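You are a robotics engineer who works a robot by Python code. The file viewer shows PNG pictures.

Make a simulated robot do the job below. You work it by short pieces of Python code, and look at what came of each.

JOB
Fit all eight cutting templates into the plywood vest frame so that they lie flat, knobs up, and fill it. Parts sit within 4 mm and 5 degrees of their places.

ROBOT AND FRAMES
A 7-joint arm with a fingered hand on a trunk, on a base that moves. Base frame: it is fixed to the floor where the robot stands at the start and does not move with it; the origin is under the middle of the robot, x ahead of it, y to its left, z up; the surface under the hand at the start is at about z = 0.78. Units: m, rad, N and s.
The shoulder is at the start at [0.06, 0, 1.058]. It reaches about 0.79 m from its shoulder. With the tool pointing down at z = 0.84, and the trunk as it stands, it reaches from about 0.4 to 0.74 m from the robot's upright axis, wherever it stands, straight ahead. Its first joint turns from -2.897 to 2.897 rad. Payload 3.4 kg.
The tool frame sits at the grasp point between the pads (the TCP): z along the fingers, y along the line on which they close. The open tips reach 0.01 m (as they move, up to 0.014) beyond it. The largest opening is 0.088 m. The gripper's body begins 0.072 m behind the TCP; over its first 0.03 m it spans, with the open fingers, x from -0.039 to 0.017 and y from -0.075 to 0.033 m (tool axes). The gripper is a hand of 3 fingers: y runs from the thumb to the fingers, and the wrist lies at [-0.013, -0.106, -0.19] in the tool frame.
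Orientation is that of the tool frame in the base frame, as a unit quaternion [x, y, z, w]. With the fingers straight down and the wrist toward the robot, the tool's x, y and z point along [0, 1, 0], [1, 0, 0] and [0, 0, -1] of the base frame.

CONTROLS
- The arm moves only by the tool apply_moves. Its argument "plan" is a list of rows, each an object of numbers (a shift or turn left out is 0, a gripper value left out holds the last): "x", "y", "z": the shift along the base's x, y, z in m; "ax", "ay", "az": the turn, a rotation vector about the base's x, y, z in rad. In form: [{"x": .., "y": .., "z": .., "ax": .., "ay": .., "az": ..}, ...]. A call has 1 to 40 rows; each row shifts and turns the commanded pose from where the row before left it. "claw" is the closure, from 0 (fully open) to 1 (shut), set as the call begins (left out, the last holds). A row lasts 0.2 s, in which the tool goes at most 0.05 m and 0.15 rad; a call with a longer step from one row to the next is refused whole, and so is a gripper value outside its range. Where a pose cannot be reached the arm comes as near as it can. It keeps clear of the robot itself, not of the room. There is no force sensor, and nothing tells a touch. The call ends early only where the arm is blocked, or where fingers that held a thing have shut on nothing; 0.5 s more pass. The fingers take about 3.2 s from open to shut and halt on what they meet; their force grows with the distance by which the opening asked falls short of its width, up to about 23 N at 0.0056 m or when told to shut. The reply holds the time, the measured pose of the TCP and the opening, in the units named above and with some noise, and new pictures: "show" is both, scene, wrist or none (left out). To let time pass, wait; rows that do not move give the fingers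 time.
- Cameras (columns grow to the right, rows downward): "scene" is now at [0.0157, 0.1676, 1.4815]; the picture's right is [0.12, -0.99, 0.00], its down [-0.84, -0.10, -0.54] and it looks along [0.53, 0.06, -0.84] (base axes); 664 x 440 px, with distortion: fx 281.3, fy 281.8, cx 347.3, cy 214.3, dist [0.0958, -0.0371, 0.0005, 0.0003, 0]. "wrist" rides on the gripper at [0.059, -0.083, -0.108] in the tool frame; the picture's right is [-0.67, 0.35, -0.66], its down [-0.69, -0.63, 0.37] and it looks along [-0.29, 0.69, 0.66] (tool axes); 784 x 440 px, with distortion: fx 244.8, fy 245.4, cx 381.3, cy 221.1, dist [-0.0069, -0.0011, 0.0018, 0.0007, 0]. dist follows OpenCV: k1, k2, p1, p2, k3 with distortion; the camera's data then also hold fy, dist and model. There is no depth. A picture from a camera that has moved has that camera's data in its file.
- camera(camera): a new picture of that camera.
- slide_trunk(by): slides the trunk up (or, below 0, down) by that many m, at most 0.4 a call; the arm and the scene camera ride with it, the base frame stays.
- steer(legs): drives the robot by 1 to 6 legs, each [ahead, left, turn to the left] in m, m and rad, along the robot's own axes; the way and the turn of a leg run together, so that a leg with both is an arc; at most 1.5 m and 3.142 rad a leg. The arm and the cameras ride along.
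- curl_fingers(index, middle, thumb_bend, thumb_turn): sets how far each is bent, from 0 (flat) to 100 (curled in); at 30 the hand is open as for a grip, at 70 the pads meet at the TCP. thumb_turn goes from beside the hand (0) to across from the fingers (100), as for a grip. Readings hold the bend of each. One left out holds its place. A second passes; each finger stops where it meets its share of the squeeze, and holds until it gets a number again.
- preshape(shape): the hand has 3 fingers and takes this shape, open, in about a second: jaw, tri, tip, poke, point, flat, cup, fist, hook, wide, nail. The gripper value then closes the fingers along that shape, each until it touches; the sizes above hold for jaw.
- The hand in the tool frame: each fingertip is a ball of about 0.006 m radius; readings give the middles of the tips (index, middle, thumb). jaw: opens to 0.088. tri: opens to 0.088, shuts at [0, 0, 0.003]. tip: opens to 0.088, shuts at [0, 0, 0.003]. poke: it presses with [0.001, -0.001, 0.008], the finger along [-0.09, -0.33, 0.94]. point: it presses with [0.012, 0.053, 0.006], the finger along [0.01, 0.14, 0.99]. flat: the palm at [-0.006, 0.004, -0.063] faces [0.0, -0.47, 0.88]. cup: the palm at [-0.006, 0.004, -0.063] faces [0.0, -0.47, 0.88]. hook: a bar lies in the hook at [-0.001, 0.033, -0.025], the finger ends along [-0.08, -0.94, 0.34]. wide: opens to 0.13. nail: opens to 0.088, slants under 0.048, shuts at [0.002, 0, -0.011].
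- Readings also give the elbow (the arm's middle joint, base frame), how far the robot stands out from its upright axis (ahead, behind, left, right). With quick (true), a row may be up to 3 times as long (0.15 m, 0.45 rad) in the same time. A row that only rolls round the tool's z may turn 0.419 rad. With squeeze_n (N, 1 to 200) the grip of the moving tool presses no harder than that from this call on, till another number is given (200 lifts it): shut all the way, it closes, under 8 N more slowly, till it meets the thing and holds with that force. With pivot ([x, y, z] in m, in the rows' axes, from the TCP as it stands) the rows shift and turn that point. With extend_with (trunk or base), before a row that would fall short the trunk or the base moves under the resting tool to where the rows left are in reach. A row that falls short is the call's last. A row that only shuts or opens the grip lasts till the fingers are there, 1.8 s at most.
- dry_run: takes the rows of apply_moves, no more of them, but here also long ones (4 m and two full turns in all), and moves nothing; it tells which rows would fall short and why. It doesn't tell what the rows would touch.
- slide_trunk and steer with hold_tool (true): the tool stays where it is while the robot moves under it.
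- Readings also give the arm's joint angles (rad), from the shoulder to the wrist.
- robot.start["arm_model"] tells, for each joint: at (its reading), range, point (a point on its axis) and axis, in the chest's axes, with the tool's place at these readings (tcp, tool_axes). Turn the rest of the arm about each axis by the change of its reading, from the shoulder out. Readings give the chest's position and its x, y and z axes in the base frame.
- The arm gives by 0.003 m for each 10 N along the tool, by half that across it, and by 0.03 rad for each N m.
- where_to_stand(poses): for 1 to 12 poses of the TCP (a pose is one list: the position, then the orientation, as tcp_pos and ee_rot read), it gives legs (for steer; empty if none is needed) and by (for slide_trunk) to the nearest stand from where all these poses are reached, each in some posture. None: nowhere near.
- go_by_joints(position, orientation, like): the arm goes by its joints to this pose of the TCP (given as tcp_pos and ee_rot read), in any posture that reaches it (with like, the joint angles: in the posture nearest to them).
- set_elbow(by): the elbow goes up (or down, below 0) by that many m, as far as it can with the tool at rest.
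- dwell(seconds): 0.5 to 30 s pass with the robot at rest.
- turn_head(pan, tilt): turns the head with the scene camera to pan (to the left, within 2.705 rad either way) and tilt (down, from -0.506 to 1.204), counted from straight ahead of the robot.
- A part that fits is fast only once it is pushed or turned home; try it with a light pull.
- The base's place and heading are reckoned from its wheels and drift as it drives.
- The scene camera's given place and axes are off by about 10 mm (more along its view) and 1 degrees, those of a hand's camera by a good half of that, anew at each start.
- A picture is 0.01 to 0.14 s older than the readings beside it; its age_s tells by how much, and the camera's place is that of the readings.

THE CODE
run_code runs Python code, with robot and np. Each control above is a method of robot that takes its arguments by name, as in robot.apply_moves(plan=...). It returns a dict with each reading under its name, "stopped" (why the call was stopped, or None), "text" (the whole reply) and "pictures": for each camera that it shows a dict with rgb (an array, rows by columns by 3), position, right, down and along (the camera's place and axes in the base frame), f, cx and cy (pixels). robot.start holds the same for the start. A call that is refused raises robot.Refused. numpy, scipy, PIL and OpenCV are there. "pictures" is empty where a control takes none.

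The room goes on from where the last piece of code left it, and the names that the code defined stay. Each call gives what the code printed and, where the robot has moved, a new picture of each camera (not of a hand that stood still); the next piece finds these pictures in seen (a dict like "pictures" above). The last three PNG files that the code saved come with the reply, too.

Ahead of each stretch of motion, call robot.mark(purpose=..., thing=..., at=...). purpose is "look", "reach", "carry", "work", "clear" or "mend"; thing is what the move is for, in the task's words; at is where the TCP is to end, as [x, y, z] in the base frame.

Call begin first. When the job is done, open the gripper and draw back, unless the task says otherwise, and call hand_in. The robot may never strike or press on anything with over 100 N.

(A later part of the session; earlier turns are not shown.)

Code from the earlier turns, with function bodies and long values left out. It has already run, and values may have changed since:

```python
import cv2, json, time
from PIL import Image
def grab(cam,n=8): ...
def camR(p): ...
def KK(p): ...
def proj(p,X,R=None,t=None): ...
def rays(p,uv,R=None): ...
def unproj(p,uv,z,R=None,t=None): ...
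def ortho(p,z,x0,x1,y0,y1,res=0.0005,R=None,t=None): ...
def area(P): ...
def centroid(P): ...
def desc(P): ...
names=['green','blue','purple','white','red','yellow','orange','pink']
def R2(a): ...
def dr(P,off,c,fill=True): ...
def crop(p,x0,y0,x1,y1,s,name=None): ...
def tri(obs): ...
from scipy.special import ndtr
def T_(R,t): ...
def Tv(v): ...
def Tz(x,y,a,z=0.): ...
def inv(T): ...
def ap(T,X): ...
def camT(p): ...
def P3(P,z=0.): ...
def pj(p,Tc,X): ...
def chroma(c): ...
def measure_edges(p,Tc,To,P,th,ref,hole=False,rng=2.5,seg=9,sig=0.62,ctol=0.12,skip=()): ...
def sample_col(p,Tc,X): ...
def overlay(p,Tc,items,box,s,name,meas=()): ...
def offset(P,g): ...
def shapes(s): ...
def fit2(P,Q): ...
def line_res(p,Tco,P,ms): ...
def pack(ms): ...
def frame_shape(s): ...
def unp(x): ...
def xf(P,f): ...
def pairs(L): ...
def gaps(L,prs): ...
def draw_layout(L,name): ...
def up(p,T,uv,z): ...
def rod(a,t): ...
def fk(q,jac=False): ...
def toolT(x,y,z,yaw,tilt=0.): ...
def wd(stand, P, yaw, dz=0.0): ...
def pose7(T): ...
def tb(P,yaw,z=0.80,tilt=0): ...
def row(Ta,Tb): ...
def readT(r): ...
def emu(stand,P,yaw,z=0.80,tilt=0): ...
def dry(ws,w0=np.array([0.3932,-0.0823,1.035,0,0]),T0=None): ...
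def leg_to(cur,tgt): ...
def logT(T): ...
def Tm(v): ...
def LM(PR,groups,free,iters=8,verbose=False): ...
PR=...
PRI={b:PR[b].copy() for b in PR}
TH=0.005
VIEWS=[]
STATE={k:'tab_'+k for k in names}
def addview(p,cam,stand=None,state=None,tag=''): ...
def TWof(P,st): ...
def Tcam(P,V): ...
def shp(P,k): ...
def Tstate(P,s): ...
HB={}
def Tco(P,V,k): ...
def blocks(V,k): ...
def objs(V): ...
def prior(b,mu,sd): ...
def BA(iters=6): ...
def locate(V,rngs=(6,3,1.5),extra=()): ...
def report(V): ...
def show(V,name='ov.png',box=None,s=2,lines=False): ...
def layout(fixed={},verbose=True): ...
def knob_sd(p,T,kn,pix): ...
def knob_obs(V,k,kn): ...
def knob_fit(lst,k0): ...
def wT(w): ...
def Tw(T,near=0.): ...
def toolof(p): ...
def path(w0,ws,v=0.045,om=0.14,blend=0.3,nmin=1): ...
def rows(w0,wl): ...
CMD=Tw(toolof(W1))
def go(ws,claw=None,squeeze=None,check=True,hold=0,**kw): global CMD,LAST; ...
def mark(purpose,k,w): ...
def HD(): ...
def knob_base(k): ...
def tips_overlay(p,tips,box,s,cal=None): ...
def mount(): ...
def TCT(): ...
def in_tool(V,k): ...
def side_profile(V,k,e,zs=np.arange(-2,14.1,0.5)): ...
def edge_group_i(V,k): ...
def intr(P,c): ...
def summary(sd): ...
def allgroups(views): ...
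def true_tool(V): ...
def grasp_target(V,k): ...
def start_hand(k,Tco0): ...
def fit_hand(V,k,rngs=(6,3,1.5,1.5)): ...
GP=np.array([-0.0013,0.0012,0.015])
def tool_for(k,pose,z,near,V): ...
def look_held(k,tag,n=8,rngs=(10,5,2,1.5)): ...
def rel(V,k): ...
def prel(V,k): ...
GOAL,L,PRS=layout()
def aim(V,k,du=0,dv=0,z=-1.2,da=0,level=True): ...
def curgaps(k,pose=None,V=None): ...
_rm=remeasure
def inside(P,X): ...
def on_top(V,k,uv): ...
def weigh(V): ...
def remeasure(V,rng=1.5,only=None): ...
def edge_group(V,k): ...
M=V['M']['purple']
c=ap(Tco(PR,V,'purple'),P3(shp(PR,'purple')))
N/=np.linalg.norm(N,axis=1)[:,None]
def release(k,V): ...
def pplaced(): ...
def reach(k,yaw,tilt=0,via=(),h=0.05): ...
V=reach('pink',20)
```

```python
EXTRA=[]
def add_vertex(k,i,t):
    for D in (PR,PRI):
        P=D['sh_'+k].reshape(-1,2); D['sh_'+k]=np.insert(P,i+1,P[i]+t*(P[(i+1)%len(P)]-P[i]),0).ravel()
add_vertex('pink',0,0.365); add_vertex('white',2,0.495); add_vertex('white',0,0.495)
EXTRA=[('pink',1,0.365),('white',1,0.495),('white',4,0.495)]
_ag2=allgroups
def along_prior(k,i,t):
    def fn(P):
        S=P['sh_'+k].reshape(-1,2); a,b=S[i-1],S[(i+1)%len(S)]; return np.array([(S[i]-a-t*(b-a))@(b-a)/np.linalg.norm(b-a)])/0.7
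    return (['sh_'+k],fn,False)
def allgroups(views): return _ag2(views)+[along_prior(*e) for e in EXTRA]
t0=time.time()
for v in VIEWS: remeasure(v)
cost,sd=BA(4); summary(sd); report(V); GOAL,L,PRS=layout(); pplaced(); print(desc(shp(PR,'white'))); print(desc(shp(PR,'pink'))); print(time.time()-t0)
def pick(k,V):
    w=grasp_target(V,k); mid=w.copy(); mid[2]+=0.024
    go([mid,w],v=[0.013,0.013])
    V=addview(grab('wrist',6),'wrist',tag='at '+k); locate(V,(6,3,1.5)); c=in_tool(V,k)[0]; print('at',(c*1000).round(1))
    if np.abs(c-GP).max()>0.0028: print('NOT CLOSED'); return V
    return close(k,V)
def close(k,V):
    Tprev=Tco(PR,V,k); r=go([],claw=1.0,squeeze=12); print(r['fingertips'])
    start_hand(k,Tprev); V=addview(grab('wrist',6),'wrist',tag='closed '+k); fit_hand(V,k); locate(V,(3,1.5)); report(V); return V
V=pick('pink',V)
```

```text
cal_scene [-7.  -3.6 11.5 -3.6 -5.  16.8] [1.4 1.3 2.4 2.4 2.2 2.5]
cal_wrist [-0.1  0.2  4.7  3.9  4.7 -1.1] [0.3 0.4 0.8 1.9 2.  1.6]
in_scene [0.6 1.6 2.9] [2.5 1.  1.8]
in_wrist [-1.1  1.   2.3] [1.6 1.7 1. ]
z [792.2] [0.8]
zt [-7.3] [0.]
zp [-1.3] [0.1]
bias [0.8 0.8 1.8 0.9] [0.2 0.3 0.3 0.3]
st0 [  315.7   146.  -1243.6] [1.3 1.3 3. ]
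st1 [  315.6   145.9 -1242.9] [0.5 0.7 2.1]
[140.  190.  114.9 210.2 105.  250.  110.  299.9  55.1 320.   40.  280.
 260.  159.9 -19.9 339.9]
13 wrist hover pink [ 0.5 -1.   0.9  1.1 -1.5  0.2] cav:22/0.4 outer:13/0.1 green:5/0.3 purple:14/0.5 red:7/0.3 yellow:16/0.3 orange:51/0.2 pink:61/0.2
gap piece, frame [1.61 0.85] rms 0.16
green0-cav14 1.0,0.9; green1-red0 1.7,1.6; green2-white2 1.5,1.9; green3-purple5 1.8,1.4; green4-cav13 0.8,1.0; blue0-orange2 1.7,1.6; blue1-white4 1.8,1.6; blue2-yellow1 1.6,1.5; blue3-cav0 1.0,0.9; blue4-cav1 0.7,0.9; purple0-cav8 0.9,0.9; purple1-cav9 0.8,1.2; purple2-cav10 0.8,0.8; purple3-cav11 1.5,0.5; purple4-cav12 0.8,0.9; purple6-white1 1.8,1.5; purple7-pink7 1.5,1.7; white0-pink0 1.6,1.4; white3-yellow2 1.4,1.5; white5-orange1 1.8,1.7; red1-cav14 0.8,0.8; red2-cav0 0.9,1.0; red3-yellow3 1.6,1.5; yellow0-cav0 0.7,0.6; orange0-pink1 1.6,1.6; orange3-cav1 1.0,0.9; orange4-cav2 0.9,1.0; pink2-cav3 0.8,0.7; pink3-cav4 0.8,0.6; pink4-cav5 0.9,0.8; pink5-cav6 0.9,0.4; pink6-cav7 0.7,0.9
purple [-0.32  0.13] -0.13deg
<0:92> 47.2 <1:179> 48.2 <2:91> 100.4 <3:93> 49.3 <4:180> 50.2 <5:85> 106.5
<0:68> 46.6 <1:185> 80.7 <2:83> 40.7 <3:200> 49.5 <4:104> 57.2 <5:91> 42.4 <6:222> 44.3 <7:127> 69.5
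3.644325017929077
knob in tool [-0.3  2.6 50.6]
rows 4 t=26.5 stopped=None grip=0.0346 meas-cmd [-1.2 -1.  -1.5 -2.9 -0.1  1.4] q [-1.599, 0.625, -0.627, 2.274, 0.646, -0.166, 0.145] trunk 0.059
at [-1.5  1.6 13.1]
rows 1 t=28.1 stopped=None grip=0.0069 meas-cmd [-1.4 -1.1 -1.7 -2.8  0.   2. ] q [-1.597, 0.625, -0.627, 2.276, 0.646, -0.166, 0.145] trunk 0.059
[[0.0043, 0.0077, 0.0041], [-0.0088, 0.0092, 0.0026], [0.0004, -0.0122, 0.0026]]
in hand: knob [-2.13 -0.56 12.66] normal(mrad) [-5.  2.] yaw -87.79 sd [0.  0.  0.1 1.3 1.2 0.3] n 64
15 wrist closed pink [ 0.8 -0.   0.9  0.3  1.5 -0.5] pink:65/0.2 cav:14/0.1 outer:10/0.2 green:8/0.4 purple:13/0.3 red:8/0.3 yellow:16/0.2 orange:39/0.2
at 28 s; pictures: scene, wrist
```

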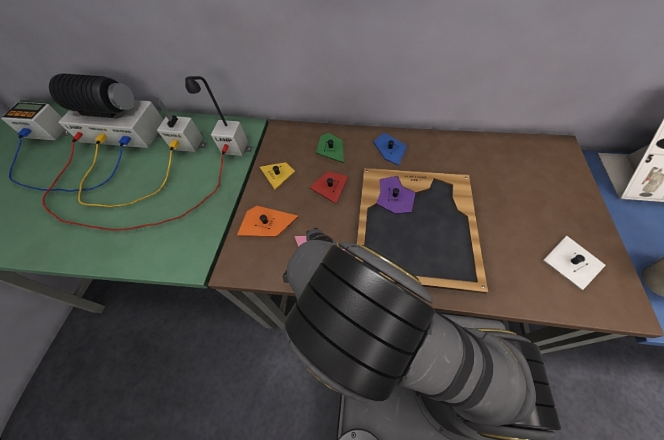

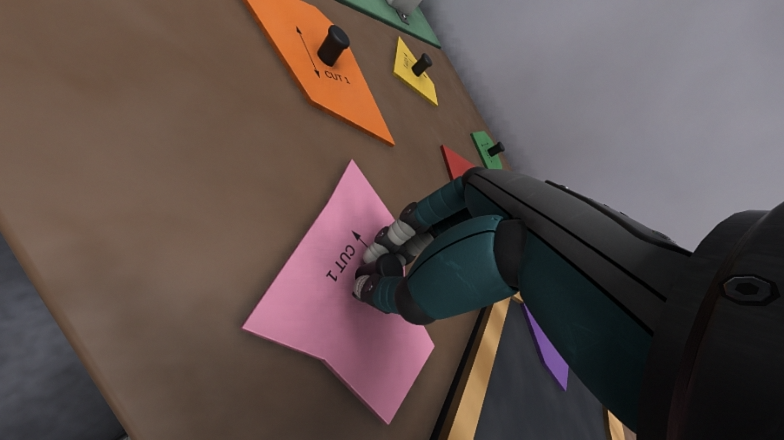

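```python
def carry(k,V,rot,du,dv,z=14,via=(),zc=40):
    w=tool_for(k,GOAL[k]+[du*1e-3,dv*1e-3,0],z*1e-3,CMD[3]+np.radians(rot),V); print('place yaw',np.degrees(w[3]-HD()).round(1))
    a=CMD.copy(); a[2]+=(zc+7.3)*1e-3; b=w.copy(); b[2]+=(zc-z)*1e-3
    mark('carry',k,w-[0,0,(z+1)*1e-3,0,0,0])
    go([a,*[f(a,b) for f in via],b,w],v=[0.02]+[0.045]*(len(via)+1)+[0.015],blend=0.45)
    V=look_held(k,'over place '+k); prel(V,k); curgaps(k,V=V); return V
V=carry('pink',V,71,-1.2,-6); show(V)
```

```text
place yaw 92.3
rows 15 t=32.3 stopped=None grip=0.0068 meas-cmd [ 1.9 -1.1  0.9 -1.9  2.8  6.3] q [0.148, 0.972, -0.166, 1.285, -2.339, -1.243, 0.869] trunk 0.059
in hand: knob [-1.91 -1.35 12.33] normal(mrad) [ 0. -2.] yaw -87.36 sd [0.1 0.  0.1 1.9 1.6 0.6] n 57
16 wrist over place pink [-0.2 -0.4  0.7  0.3  2.7 -0.1] pink:56/0.5 cav:66/0.4 outer:25/0.5 blue:11/0.7 purple:7/0.6 red:15/0.4 yellow:11/0.8 orange:11/0.8
pink du,dv [ 0.43 -4.8 ] z 15.06 yaw(deg) -0.58 tilt [ 1. -4.] corner z [14.9 14.9 14.9 15.  15.2 15.3 15.2 15.1]
gaps: purple7-pink7 2.5,3.3; pink2-cav3 2.1,1.6; pink3-cav4 -0.2,-0.8; pink4-cav5 5.6,5.0; pink5-cav6 3.7,2.8; pink6-cav7 5.2,4.9
at 32 s; pictures: scene, wrist, ov.png
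```

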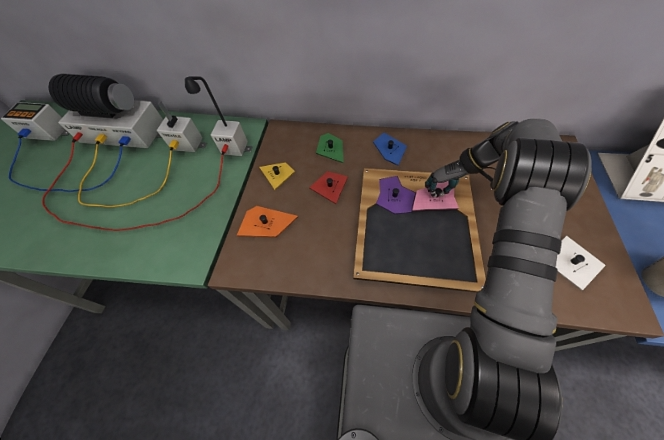

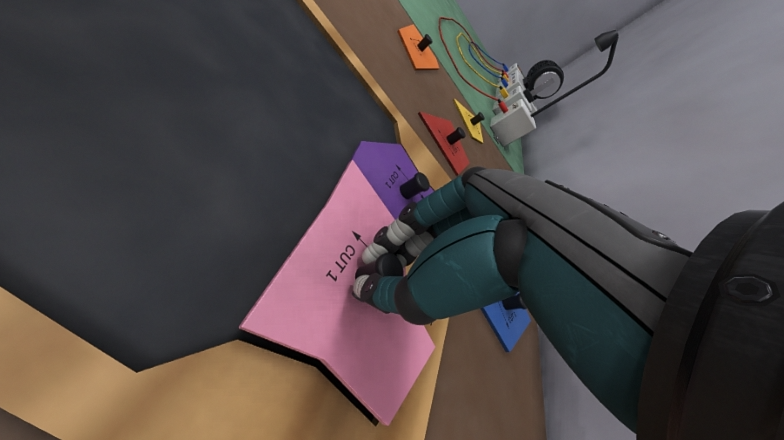

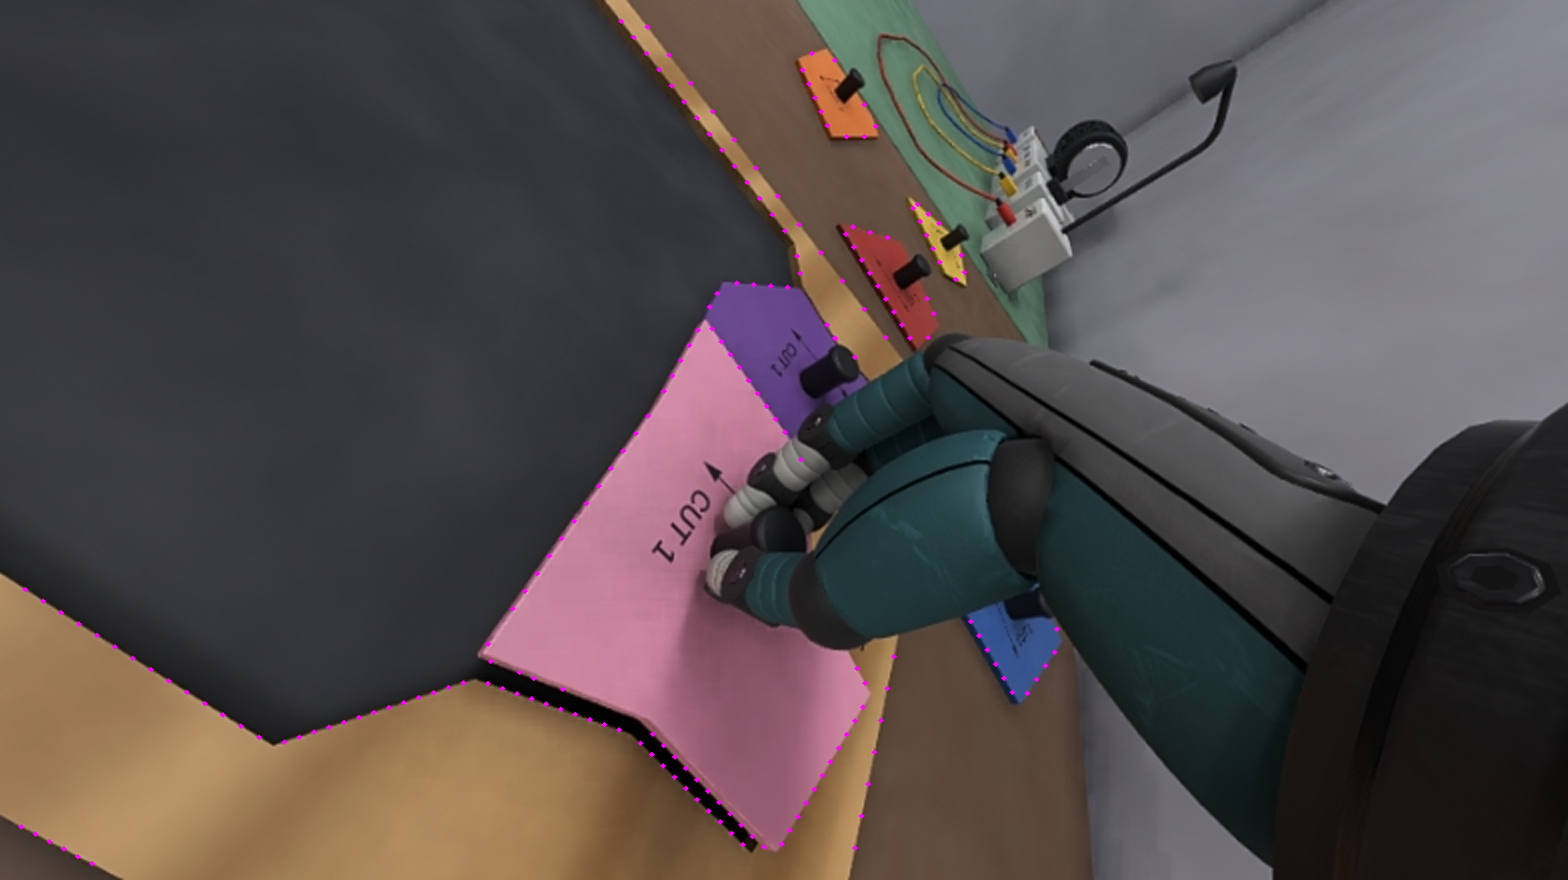

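```python
def show3(V,k,box,s,name='z1.png'):
    p=V['p'];x0,y0,x1,y1=box; im=crop(p,*box,s).copy(); T=Tco(PR,V,k); P=shp(PR,k); f=lambda uv:((np.asarray(uv)-[x0,y0]+.5)*s-.5)
    Q=np.vstack([np.linspace(P[i],P[(i+1)%len(P)],6) for i in range(len(P))])
    for z,c in((0,(0,255,255)),(-TH,(0,255,0))):
        for q in f(pj(p,np.eye(4),ap(T,P3(Q,z)))): cv2.circle(im,tuple(int(v*16) for v in q),24,c,-1,cv2.LINE_AA,4)
    for m in V['M'][k]['raw']: cv2.circle(im,tuple(int(v*16) for v in f(m['uv'])),24,(0,0,255),-1,cv2.LINE_AA,4)
    Image.fromarray(im).save(name)
show3(V,'pink',(230,270,450,435),7)
for m in V['M']['pink']['raw'][::2]: print(m['e'],round(m['d'],2),round(m['w'],1),m['top'].round(),m['side'].round(),round(m['rms'],3))
```

```text
0 0.01 1.7 [212. 144. 172.] [97. 63. 81.] 0.028
0 0.23 1.8 [211. 144. 171.] [96. 64. 77.] 0.036
0 0.07 1.9 [213. 145. 171.] [99. 65. 78.] 0.039
1 0.09 1.5 [212. 146. 172.] [96. 63. 76.] 0.03
1 0.14 1.6 [212. 147. 172.] [95. 62. 76.] 0.041
1 0.04 1.7 [205. 141. 165.] [97. 63. 76.] 0.037
1 0.14 1.8 [207. 142. 166.] [100.  65.  78.] 0.043
1 0.06 1.9 [207. 142. 167.] [106.  70.  84.] 0.057
1 -0.03 2.0 [211. 145. 170.] [106.  69.  83.] 0.046
2 0.03 2.1 [150.  96. 106.] [37. 22. 23.] 0.066
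2 0.12 2.0 [162. 106. 116.] [33. 17. 17.] 0.068
3 1.92 3.7 [138.  86.  93.] [ 5. -2. -3.] 0.021
3 1.82 3.6 [144.  90.  98.] [ 4. -3. -3.] 0.023
3 1.85 3.6 [148.  94. 102.] [ 6. -1. -1.] 0.021
3 1.75 3.5 [148.  94. 102.] [ 2. -5. -5.] 0.018
3 1.62 3.5 [150.  96. 105.] [ 2. -6. -6.] 0.024
3 1.12 3.4 [146.  92.  95.] [107.  78.  53.] 0.126
4 0.19 0 [154.  99. 116.] [117.  81.  57.] 0.023
4 0.19 0 [164. 106. 125.] [122.  84.  59.] 0.034
4 0.19 0 [184. 120. 142.] [132.  93.  66.] 0.036
4 0.16 0 [197. 130. 153.] [137.  98.  71.] 0.023
4 0.15 0 [206. 137. 161.] [149. 109.  81.] 0.021
5 1.05 0 [206. 139. 161.] [145. 105.  73.] 0.039
7 -0.96 0 [138. 136. 131.] [105. 101.  98.] 0.101
7 0.29 0 [200. 134. 163.] [ 86.  53. 110.] 0.032
7 0.24 0 [197. 132. 161.] [ 89.  55. 112.] 0.038
7 0.18 0 [210. 143. 174.] [ 96.  60. 120.] 0.033
7 0.1 0 [213. 145. 176.] [100.  62. 124.] 0.028
at 32 s; pictures: z1.png
```

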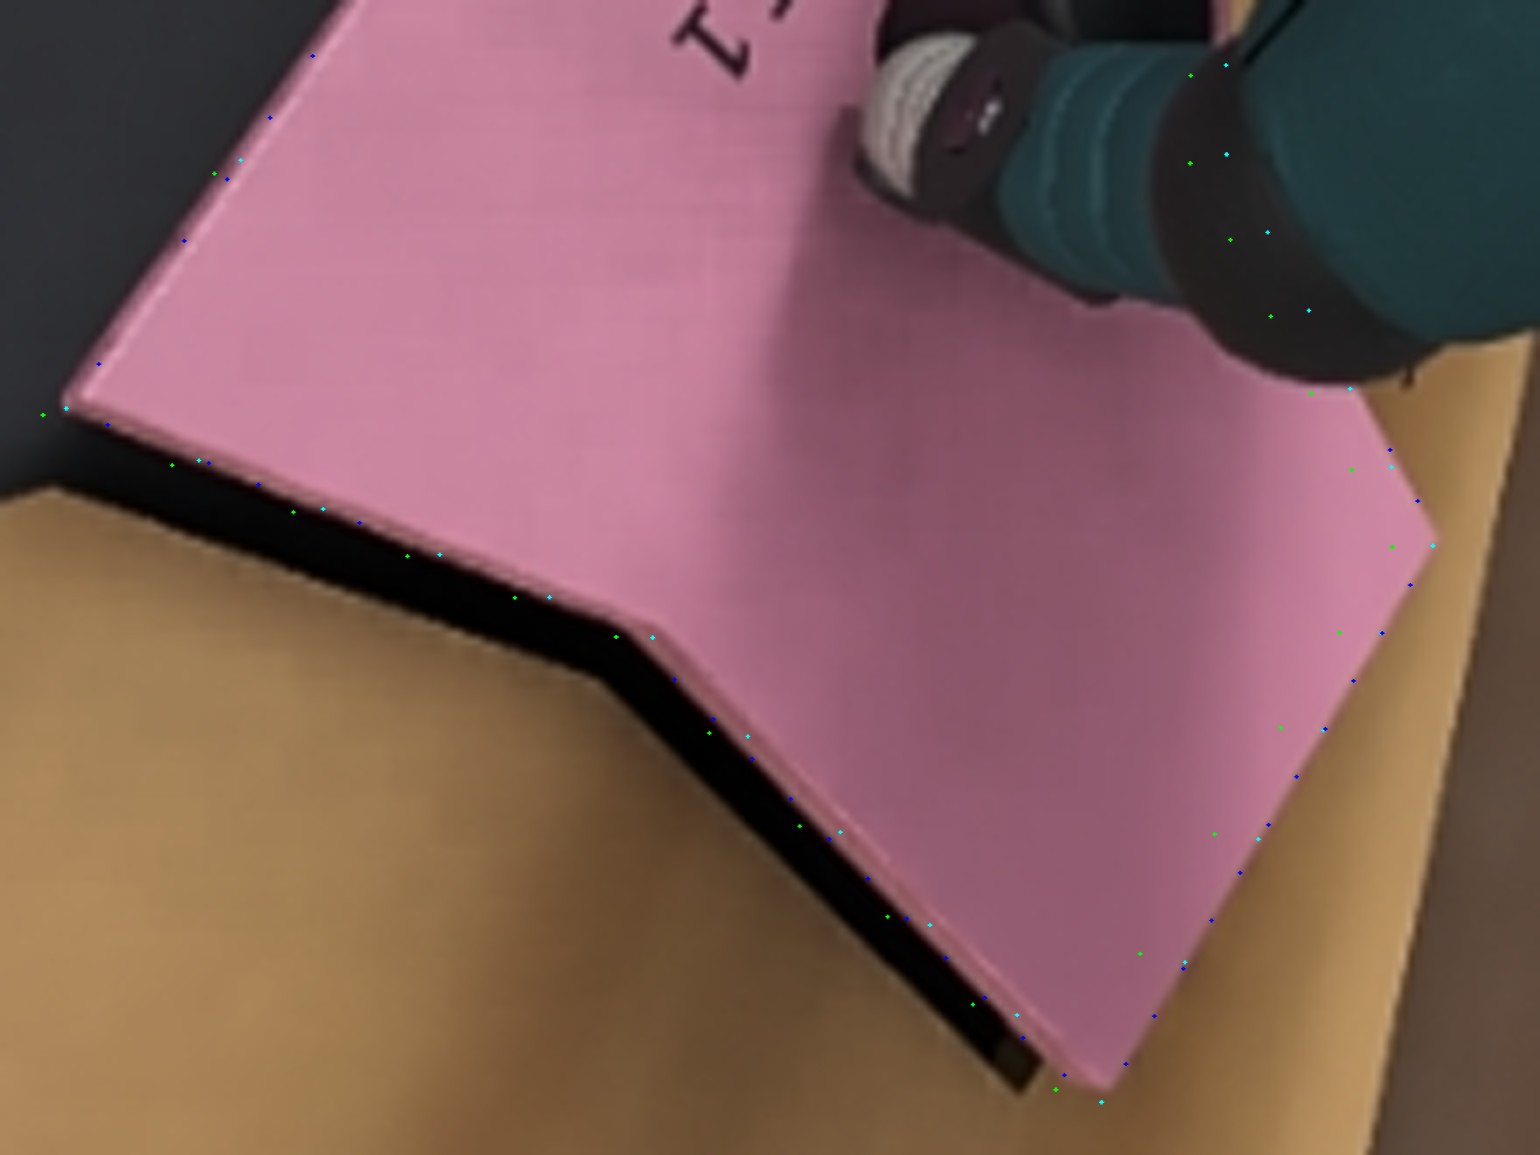

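```python
_me=measure_edges
def refine_side(p,To,P,th,m,sig=0.6):
    img=p['rgb'];H,W=img.shape[:2]; i=m['e']; e=np.r_[P[(i+1)%len(P)]-P[i],0]; e/=np.linalg.norm(e); no=np.array([e[1],-e[0],0])
    q=pj(p,np.eye(4),ap(To,[m['X'],m['X']+e*1e-3,m['X']+no*1e-3])); t=q[1]-q[0]; t/=np.linalg.norm(t); nn=np.array([t[1],-t[0]]); nn*=np.sign(nn@(q[2]-q[0]))
    w=m['w']; u=m['uv']; r=int(w+8); xs,ys=np.meshgrid(np.arange(max(0,int(u[0])-r),min(W,int(u[0])+r+1)),np.arange(max(0,int(u[1])-r),min(H,int(u[1])+r+1)))
    D=np.stack([xs-u[0],ys-u[1]],-1); d=D@nn; sel=(abs(D@t)<=4)&(d>-w-2)&(d<w+1.6); d=d[sel]; I=img[ys[sel],xs[sel]].astype(float)
    ds=np.arange(-w-0.4,0.8,0.05); ks=np.arange(0.15,1.11,0.05)
    f1=ndtr((d[None]-ds[:,None])/sig); f2=ndtr((d[None]-ds[:,None]-w)/sig)
    a=(1-f1)[:,None]+ks[None,:,None]*(f1-f2)[:,None]; b=np.broadcast_to(f2[:,None],a.shape)
    aa=(a*a).sum(-1);ab=(a*b).sum(-1);bb=(b*b).sum(-1)+1e-6; aI=a@I;bI=b@I; det=(aa*bb-ab*ab)[...,None]
    top=(bb[...,None]*aI-ab[...,None]*bI)/det; bg=(aa[...,None]*bI-ab[...,None]*aI)/det
    res=((I*I).sum()-(top*aI+bg*bI).sum(-1))/I.size
    res=(res+2)*(1+0.12*((ks-0.5)/0.3)**2)[None]
    j,l=np.unravel_index(np.argmin(res),res.shape)
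    return ds[j],ks[l],np.sqrt(res[j,l])/np.linalg.norm(top[j,l]-bg[j,l]),nn
T=Tco(PR,V,'pink')
for m in V['M']['pink']['raw'][::2]:
    if m['w']>0.8: print(m['e'],round(m['d'],2),round(m['w'],1),np.round(refine_side(V['p'],T,shp(PR,'pink'),TH,m)[:3],3))
for v,k in((VIEWS[13],'pink'),(VIEWS[15],'pink'),(VIEWS[8],'purple'),(VIEWS[6],'purple'),(VIEWS[6],'white'),(VIEWS[13],'orange')):
    o=np.array([(m['e'],m['w'],*refine_side(v['p'],Tco(PR,v,k),shp(PR,k),TH,m)[:3]) for m in v['M'][k]['raw'] if m['w']>0.8])
    for e in set(o[:,0]): print(v['i'],k,o[o[:,0]==e].mean(0).round(2),o[o[:,0]==e].std(0)[2].round(2))
```

```text
0 0.01 1.7 [0.061 0.45  0.021]
0 0.23 1.8 [-0.954  0.8    0.025]
0 0.07 1.9 [-0.218  0.55   0.024]
1 0.09 1.5 [-0.208  0.55   0.021]
1 0.14 1.6 [0.136 0.4   0.026]
1 0.04 1.7 [0.08  0.45  0.025]
1 0.14 1.8 [-0.025  0.5    0.03 ]
1 0.06 1.9 [-0.23   0.6    0.033]
1 -0.03 2.0 [-0.134  0.55   0.029]
2 0.03 2.1 [-1.88   0.65   0.031]
2 0.12 2.0 [-1.804  0.75   0.03 ]
3 1.92 3.7 [-3.724  0.75   0.018]
3 1.82 3.6 [-3.629  0.8    0.02 ]
3 1.85 3.6 [-3.585  0.9    0.029]
3 1.75 3.5 [-3.589  0.95   0.024]
3 1.62 3.5 [-3.544  0.95   0.031]
3 1.12 3.4 [-0.848  0.65   0.174]
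13 pink [0.   0.93 0.19 0.27 0.02] 0.04
13 pink [1.   1.21 0.13 0.32 0.02] 0.03
13 pink [ 2.    1.32 -0.45  0.66  0.03] 0.65
13 pink [3.   2.45 0.04 0.45 0.03] 0.04
15 pink [0.   1.89 0.07 0.35 0.02] 0.01
15 pink [1.   1.92 0.07 0.35 0.02] 0.04
15 pink [ 2.    2.01 -0.17  0.51  0.03] 0.62
15 pink [3.   3.63 0.05 0.47 0.03] 0.04
8 purple [ 1.    4.17 -0.2   0.61  0.05] 0.14
8 purple [ 7.    4.2  -0.02  0.44  0.03] 0.05
6 purple [ 1.    4.03 -0.05  0.21  0.04] 0.02
6 purple [7.   4.09 0.01 0.3  0.03] 0.05
6 white [3.   1.38 0.04 0.35 0.03] 0.01
6 white [4.   1.59 0.08 0.33 0.02] 0.03
6 white [ 5.    5.38 -0.01  0.18  0.02] 0.02
13 orange [1.   4.12 0.03 0.46 0.04] 0.05
13 orange [2.   3.86 0.   0.42 0.05] 0.03
at 32 s; pictures: none, as the robot has not moved
```

```python
def measure_edges(p,Tc,To,P,th,ref,hole=False,**kw):
    ms=_me(p,Tc,To,P,th,ref,hole=hole,**kw)
    if th!=TH or p['rgb'].shape[1]<700: return ms
    out=[]
    for e in sorted({m['e'] for m in ms}):
        me=[m for m in ms if m['e']==e]
        if np.median([m['w'] for m in me])>1.0:
            me=[m for m in me if m['w']>0.3]; rf=[refine_side(p,To,P,th,m) for m in me]; br=[r[0]<-0.55*m['w'] and r[2]<0.07 for r,m in zip(rf,me)]
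            if np.mean(br)>0.55:
                for m,r,b in zip(me,rf,br):
                    if b: m['uv']=m['uv']+r[0]*r[3]; m['d']+=r[0]; m['lit']=True; out.append(m)
                continue
        out+=me
    return out
fit_hand(V,'pink',(4,4,4)); locate(V,(4,)); report(V); prel(V,'pink'); curgaps('pink',V=V)
def eres(V,k):
    M=V['M'][k]; r=edge_group_i(V,k)[1](PR)*0.15; print(k,' '.join(f"e{e}:n{(M['e']==e).sum()} w{M['w'][M['e']==e].mean():.1f} r{np.median(r[M['e']==e]):+.2f}" for e in sorted(set(M['e']))))
eres(V,'pink'); eres(V,'cav')
show3(V,'pink',(230,270,450,435),7)
```

```text
in hand: knob [-1.9  -0.61 12.4 ] normal(mrad) [4. 3.] yaw -87.4 sd [0.  0.  0.1 1.4 1.2 0.4] n 53
16 wrist over place pink [-0.1 -0.5  0.7  0.3  2.6 -0.2] pink:53/0.3 cav:57/0.4 outer:25/0.4 blue:11/0.6 purple:9/0.6 red:15/0.5 yellow:11/0.7 orange:11/0.7
pink du,dv [-0.33 -4.83] z 15.0 yaw(deg) -0.54 tilt [-5. -8.] corner z [14.2 14.5 15.  15.3 15.7 15.6 15.2 14.8]
gaps: purple7-pink7 1.8,2.5; pink2-cav3 2.8,2.3; pink3-cav4 0.5,-0.0; pink4-cav5 5.8,5.3; pink5-cav6 2.9,2.0; pink6-cav7 4.8,4.6
pink e0:n5 w1.8 r-0.07 e1:n8 w1.7 r+0.05 e2:n7 w2.1 r+0.10 e3:n10 w3.7 r-0.06 e4:n11 w0.0 r+0.02 e5:n2 w0.0 r-0.12 e7:n10 w0.0 r+0.00
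cav e1:n14 w0.7 r-0.09 e2:n13 w0.7 r+0.03 e3:n9 w0.0 r-0.04 e4:n2 w0.0 r-0.22 e11:n1 w5.1 r+2.45 e12:n2 w5.2 r+0.27 e13:n2 w4.6 r+0.04 e14:n14 w5.6 r-0.03
at 32 s; pictures: z1.png
```

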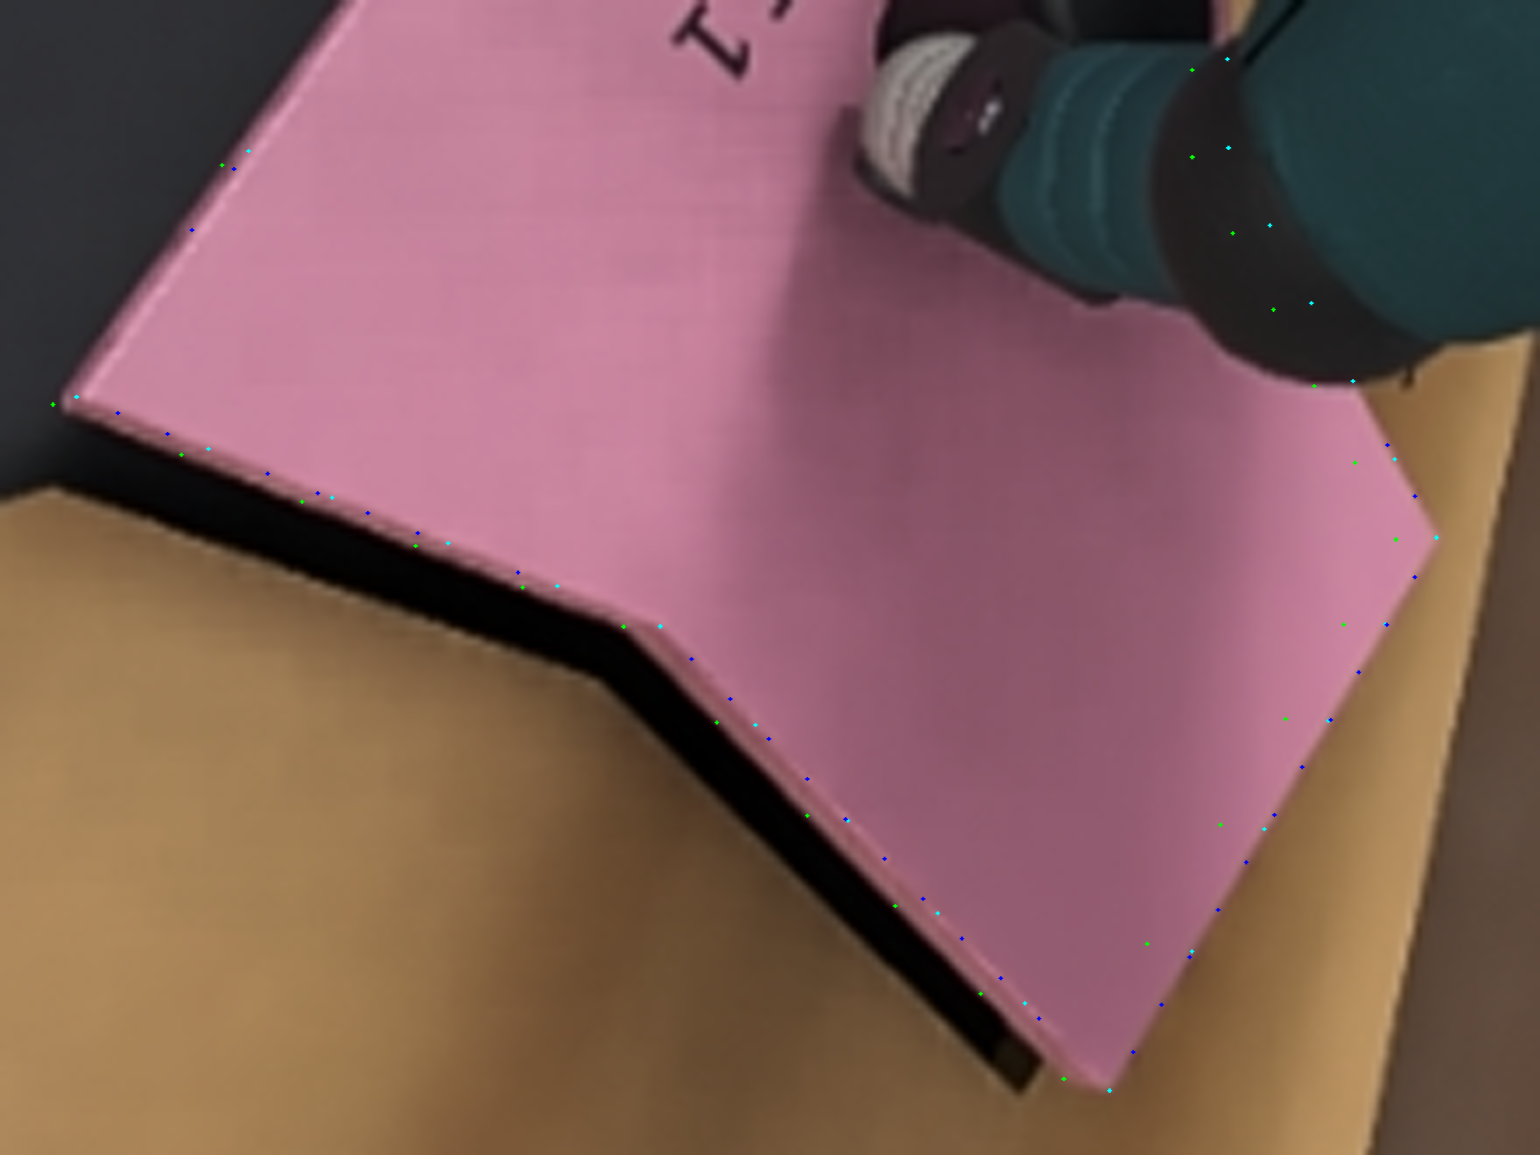

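```python
def look_held(k,tag,n=8,rngs=(10,5,2,1.5)):
    start_hand(k,HB[STATE[k]]@Tm(PR[STATE[k]])); V=addview(grab('wrist',n),'wrist',tag=tag); fit_hand(V,k,(6,4,4) if 'over' in tag else (3,2)); locate(V,rngs); report(V); eres(V,k); return V
r=go([aim(V,'pink',-1.3,-6,9),aim(V,'pink',-1.3,-6,1.5)],v=[0.005,0.004])
V=look_held('pink','in recess',rngs=(3,2)); prel(V,'pink'); curgaps('pink',V=V)
show3(V,'pink',(200,130,480,440),3.5)
```

```text
rows 5 t=33.7 stopped=None grip=0.0068 meas-cmd [-0.2 -0.4  0.6 -3.  -4.6  2.9] q [0.155, 1.005, -0.161, 1.278, -2.33, -1.232, 0.843] trunk 0.059
in hand: knob [-2.01 -0.62 12.43] normal(mrad) [6. 4.] yaw -87.27 sd [0.  0.  0.1 1.6 1.4 0.4] n 65
17 wrist in recess [-0.2  1.  -0.   0.6  1.4  0. ] pink:65/0.2 cav:78/0.2 outer:19/0.1 blue:10/0.3 purple:16/1.6 red:15/0.5 yellow:10/0.7 orange:11/0.5
pink e0:n5 w1.8 r+0.04 e1:n14 w1.7 r-0.00 e2:n11 w2.1 r-0.00 e3:n11 w3.7 r-0.01 e4:n11 w0.0 r+0.00 e5:n2 w0.0 r-0.45 e6:n1 w0.0 r+0.39 e7:n10 w0.0 r+0.00
pink du,dv [-1.2  -6.89] z 0.98 yaw(deg) -0.17 tilt [ 3. -7.] corner z [0.7 0.7 0.5 0.8 1.2 1.5 1.3 1.2]
gaps: purple7-pink7 1.8,2.0; pink2-cav3 3.8,3.6; pink3-cav4 1.2,1.0; pink4-cav5 7.8,7.7; pink5-cav6 2.4,1.8; pink6-cav7 6.3,6.4
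at 34 s; pictures: scene, wrist, z1.png
```

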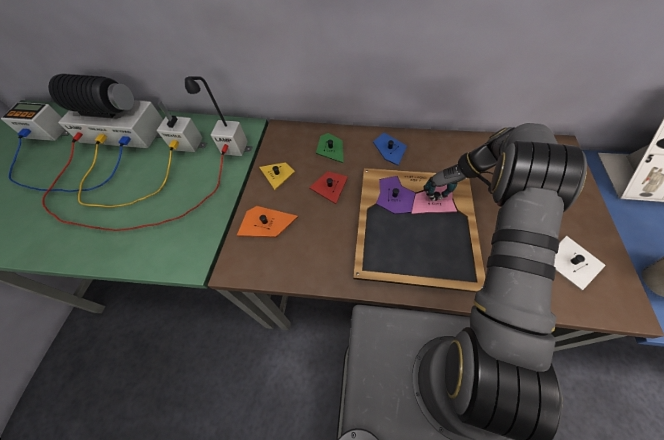

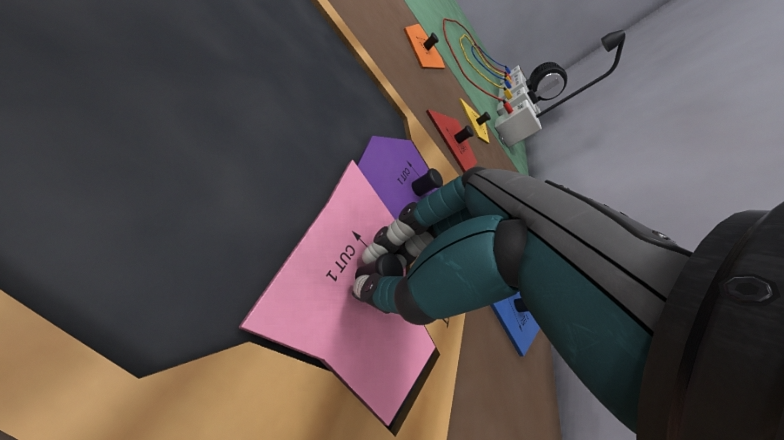

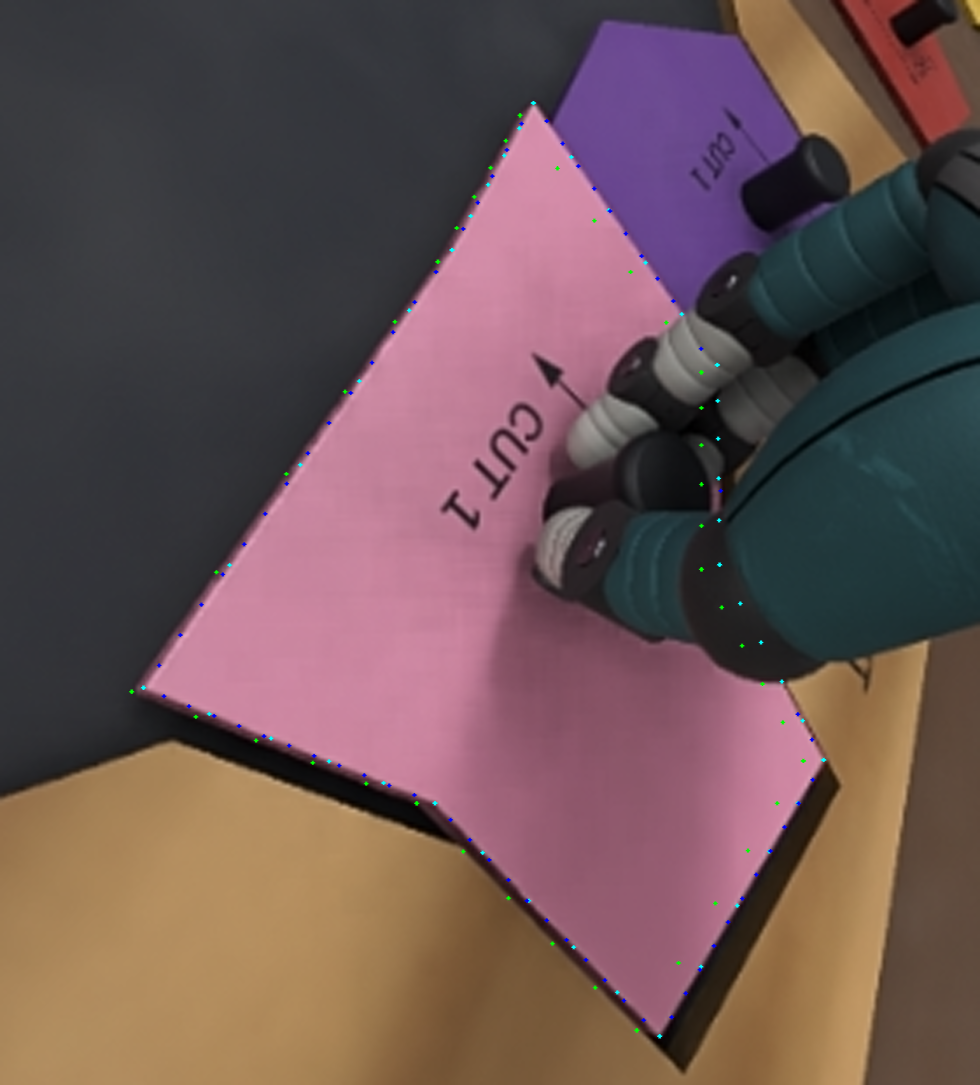

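```python
r=go([aim(V,'pink',0.3,1.0,0.6),aim(V,'pink',0.3,1.0,-1.2)],v=[0.003,0.0015])
V=look_held('pink','seated',rngs=(3,1.5)); prel(V,'pink'); curgaps('pink',V=V)
crop(V['p'],200,130,480,440,3.5,'z1.png');
```

```text
rows 6 t=35.1 stopped=None grip=0.0067 meas-cmd [-0.5 -1.4 -0.3 -6.1 -1.9  1.2] q [0.154, 1.049, -0.166, 1.201, -2.335, -1.262, 0.874] trunk 0.059
in hand: knob [-1.41 -0.47 12.35] normal(mrad) [-2.  6.] yaw -87.55 sd [0.1 0.  0.2 2.2 1.7 0.6] n 58
18 wrist seated [ 1.7  0.2 -0.1  0.9  1.1 -0.8] pink:58/0.2 cav:47/0.3 outer:21/0.3 blue:9/0.4 purple:16/16.6 red:15/0.6 yellow:10/0.4 orange:11/0.7
pink e0:n5 w1.8 r+0.01 e1:n14 w1.8 r-0.02 e2:n11 w2.1 r-0.04 e3:n5 w3.8 r-0.13 e4:n11 w0.0 r+0.00 e5:n2 w0.0 r-0.08 e7:n10 w0.0 r+0.11
pink du,dv [-0.12  0.35] z -0.49 yaw(deg) 0.14 tilt [-1.  9.] corner z [-0.  -0.1 -0.1 -0.5 -0.9 -1.2 -0.8 -0.7]
gaps: purple7-pink7 1.9,1.8; pink2-cav3 0.7,0.7; pink3-cav4 0.9,0.9; pink4-cav5 0.5,0.6; pink5-cav6 0.5,0.1; pink6-cav7 0.3,0.6
at 35 s; pictures: scene, wrist, z1.png
```

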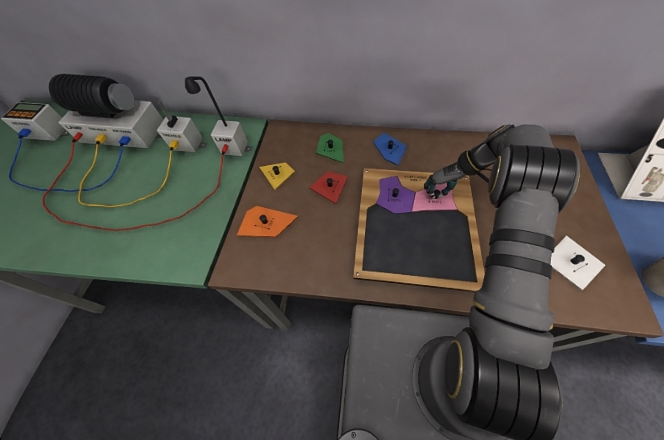

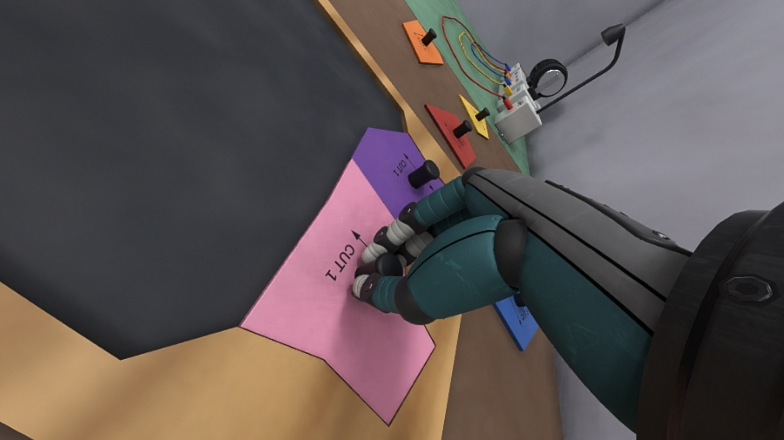

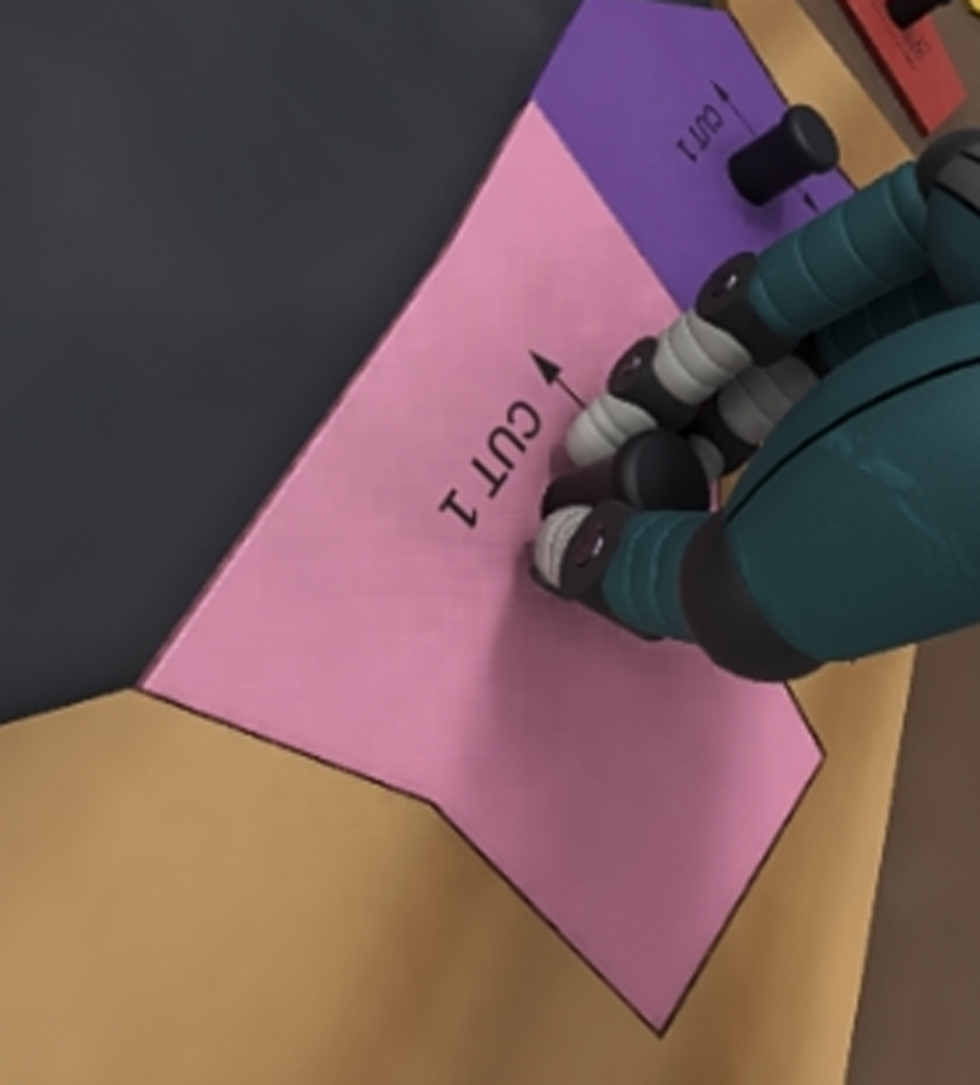

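```python
def weigh(V):
    for k,M in V['M'].items():
        M['s']=np.ones(len(M['e']))
        if not len(M['e']) or (k in names and V['state'][k].startswith('tab')): continue
        c=ap(Tco(PR,V,k),P3(shp(PR,k))); N=np.cross(c,np.roll(c,-1,0))[:,:2]; N/=np.linalg.norm(N,axis=1)[:,None]; n=N[M['e']]*(-1 if k=='cav' else 1)
        held=k in names and V['state'][k].startswith('hand')
        for j in objs(V):
            if j in(k,'outer') or (k=='outer' and j=='cav') or (j in names and V['state'][j].startswith('tab')): continue
            inn=on_top(V,j,M['uv']-1.0*n)
            hit=on_top(V,j,M['uv']+2.8*n)&~(inn&held)
            M['s'][hit]=np.maximum(M['s'][hit],np.where(M['w'][hit]>0.8,8,3))
            if not held: M['s'][inn]=1000
for v in VIEWS: weigh(v)
V=release('pink',V)
V=reach('red',80); print(in_tool(V,'red')[0]*1000); show(V)
```

```text
rows 1 t=36.8 stopped=None grip=0.0317 meas-cmd [ 0.8 -1.3  0.2 -6.1 -2.5  2.2] q [0.152, 1.051, -0.164, 1.199, -2.334, -1.262, 0.874] trunk 0.059
19 wrist released pink [ 0.9 -0.1  1.1  1.2  2.3 -0.5] cav:48/0.2 outer:18/0.2 blue:9/0.5 purple:8/0.5 red:15/0.5 yellow:10/0.5 orange:12/0.9 pink:49/0.4
purple [-0.32  0.13] -0.13deg | pink [-0.13  0.42] 0.19deg
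gaps: purple7-pink7 1.9,1.8; pink2-cav3 0.7,0.7; pink3-cav4 0.9,1.0; pink4-cav5 0.4,0.6; pink5-cav6 0.4,0.1; pink6-cav7 0.2,0.6
knob in tool [-0.5 -1.  12.8]
rows 12 t=40.1 stopped=None grip=0.0317 meas-cmd [-0.4  1.  -0.5  4.2  2.4  1.1] q [-0.433, 1.026, -0.12, 1.122, -2.22, -0.845, 1.548] trunk 0.059
20 wrist hover red [-0.7  1.  -0.4  1.   2.8 -1. ] green:21/0.8 red:45/0.7 yellow:19/0.3 orange:37/0.4
[-1.26413313  0.97708559 49.20003305]
at 40 s; pictures: scene, wrist, ov.png
```

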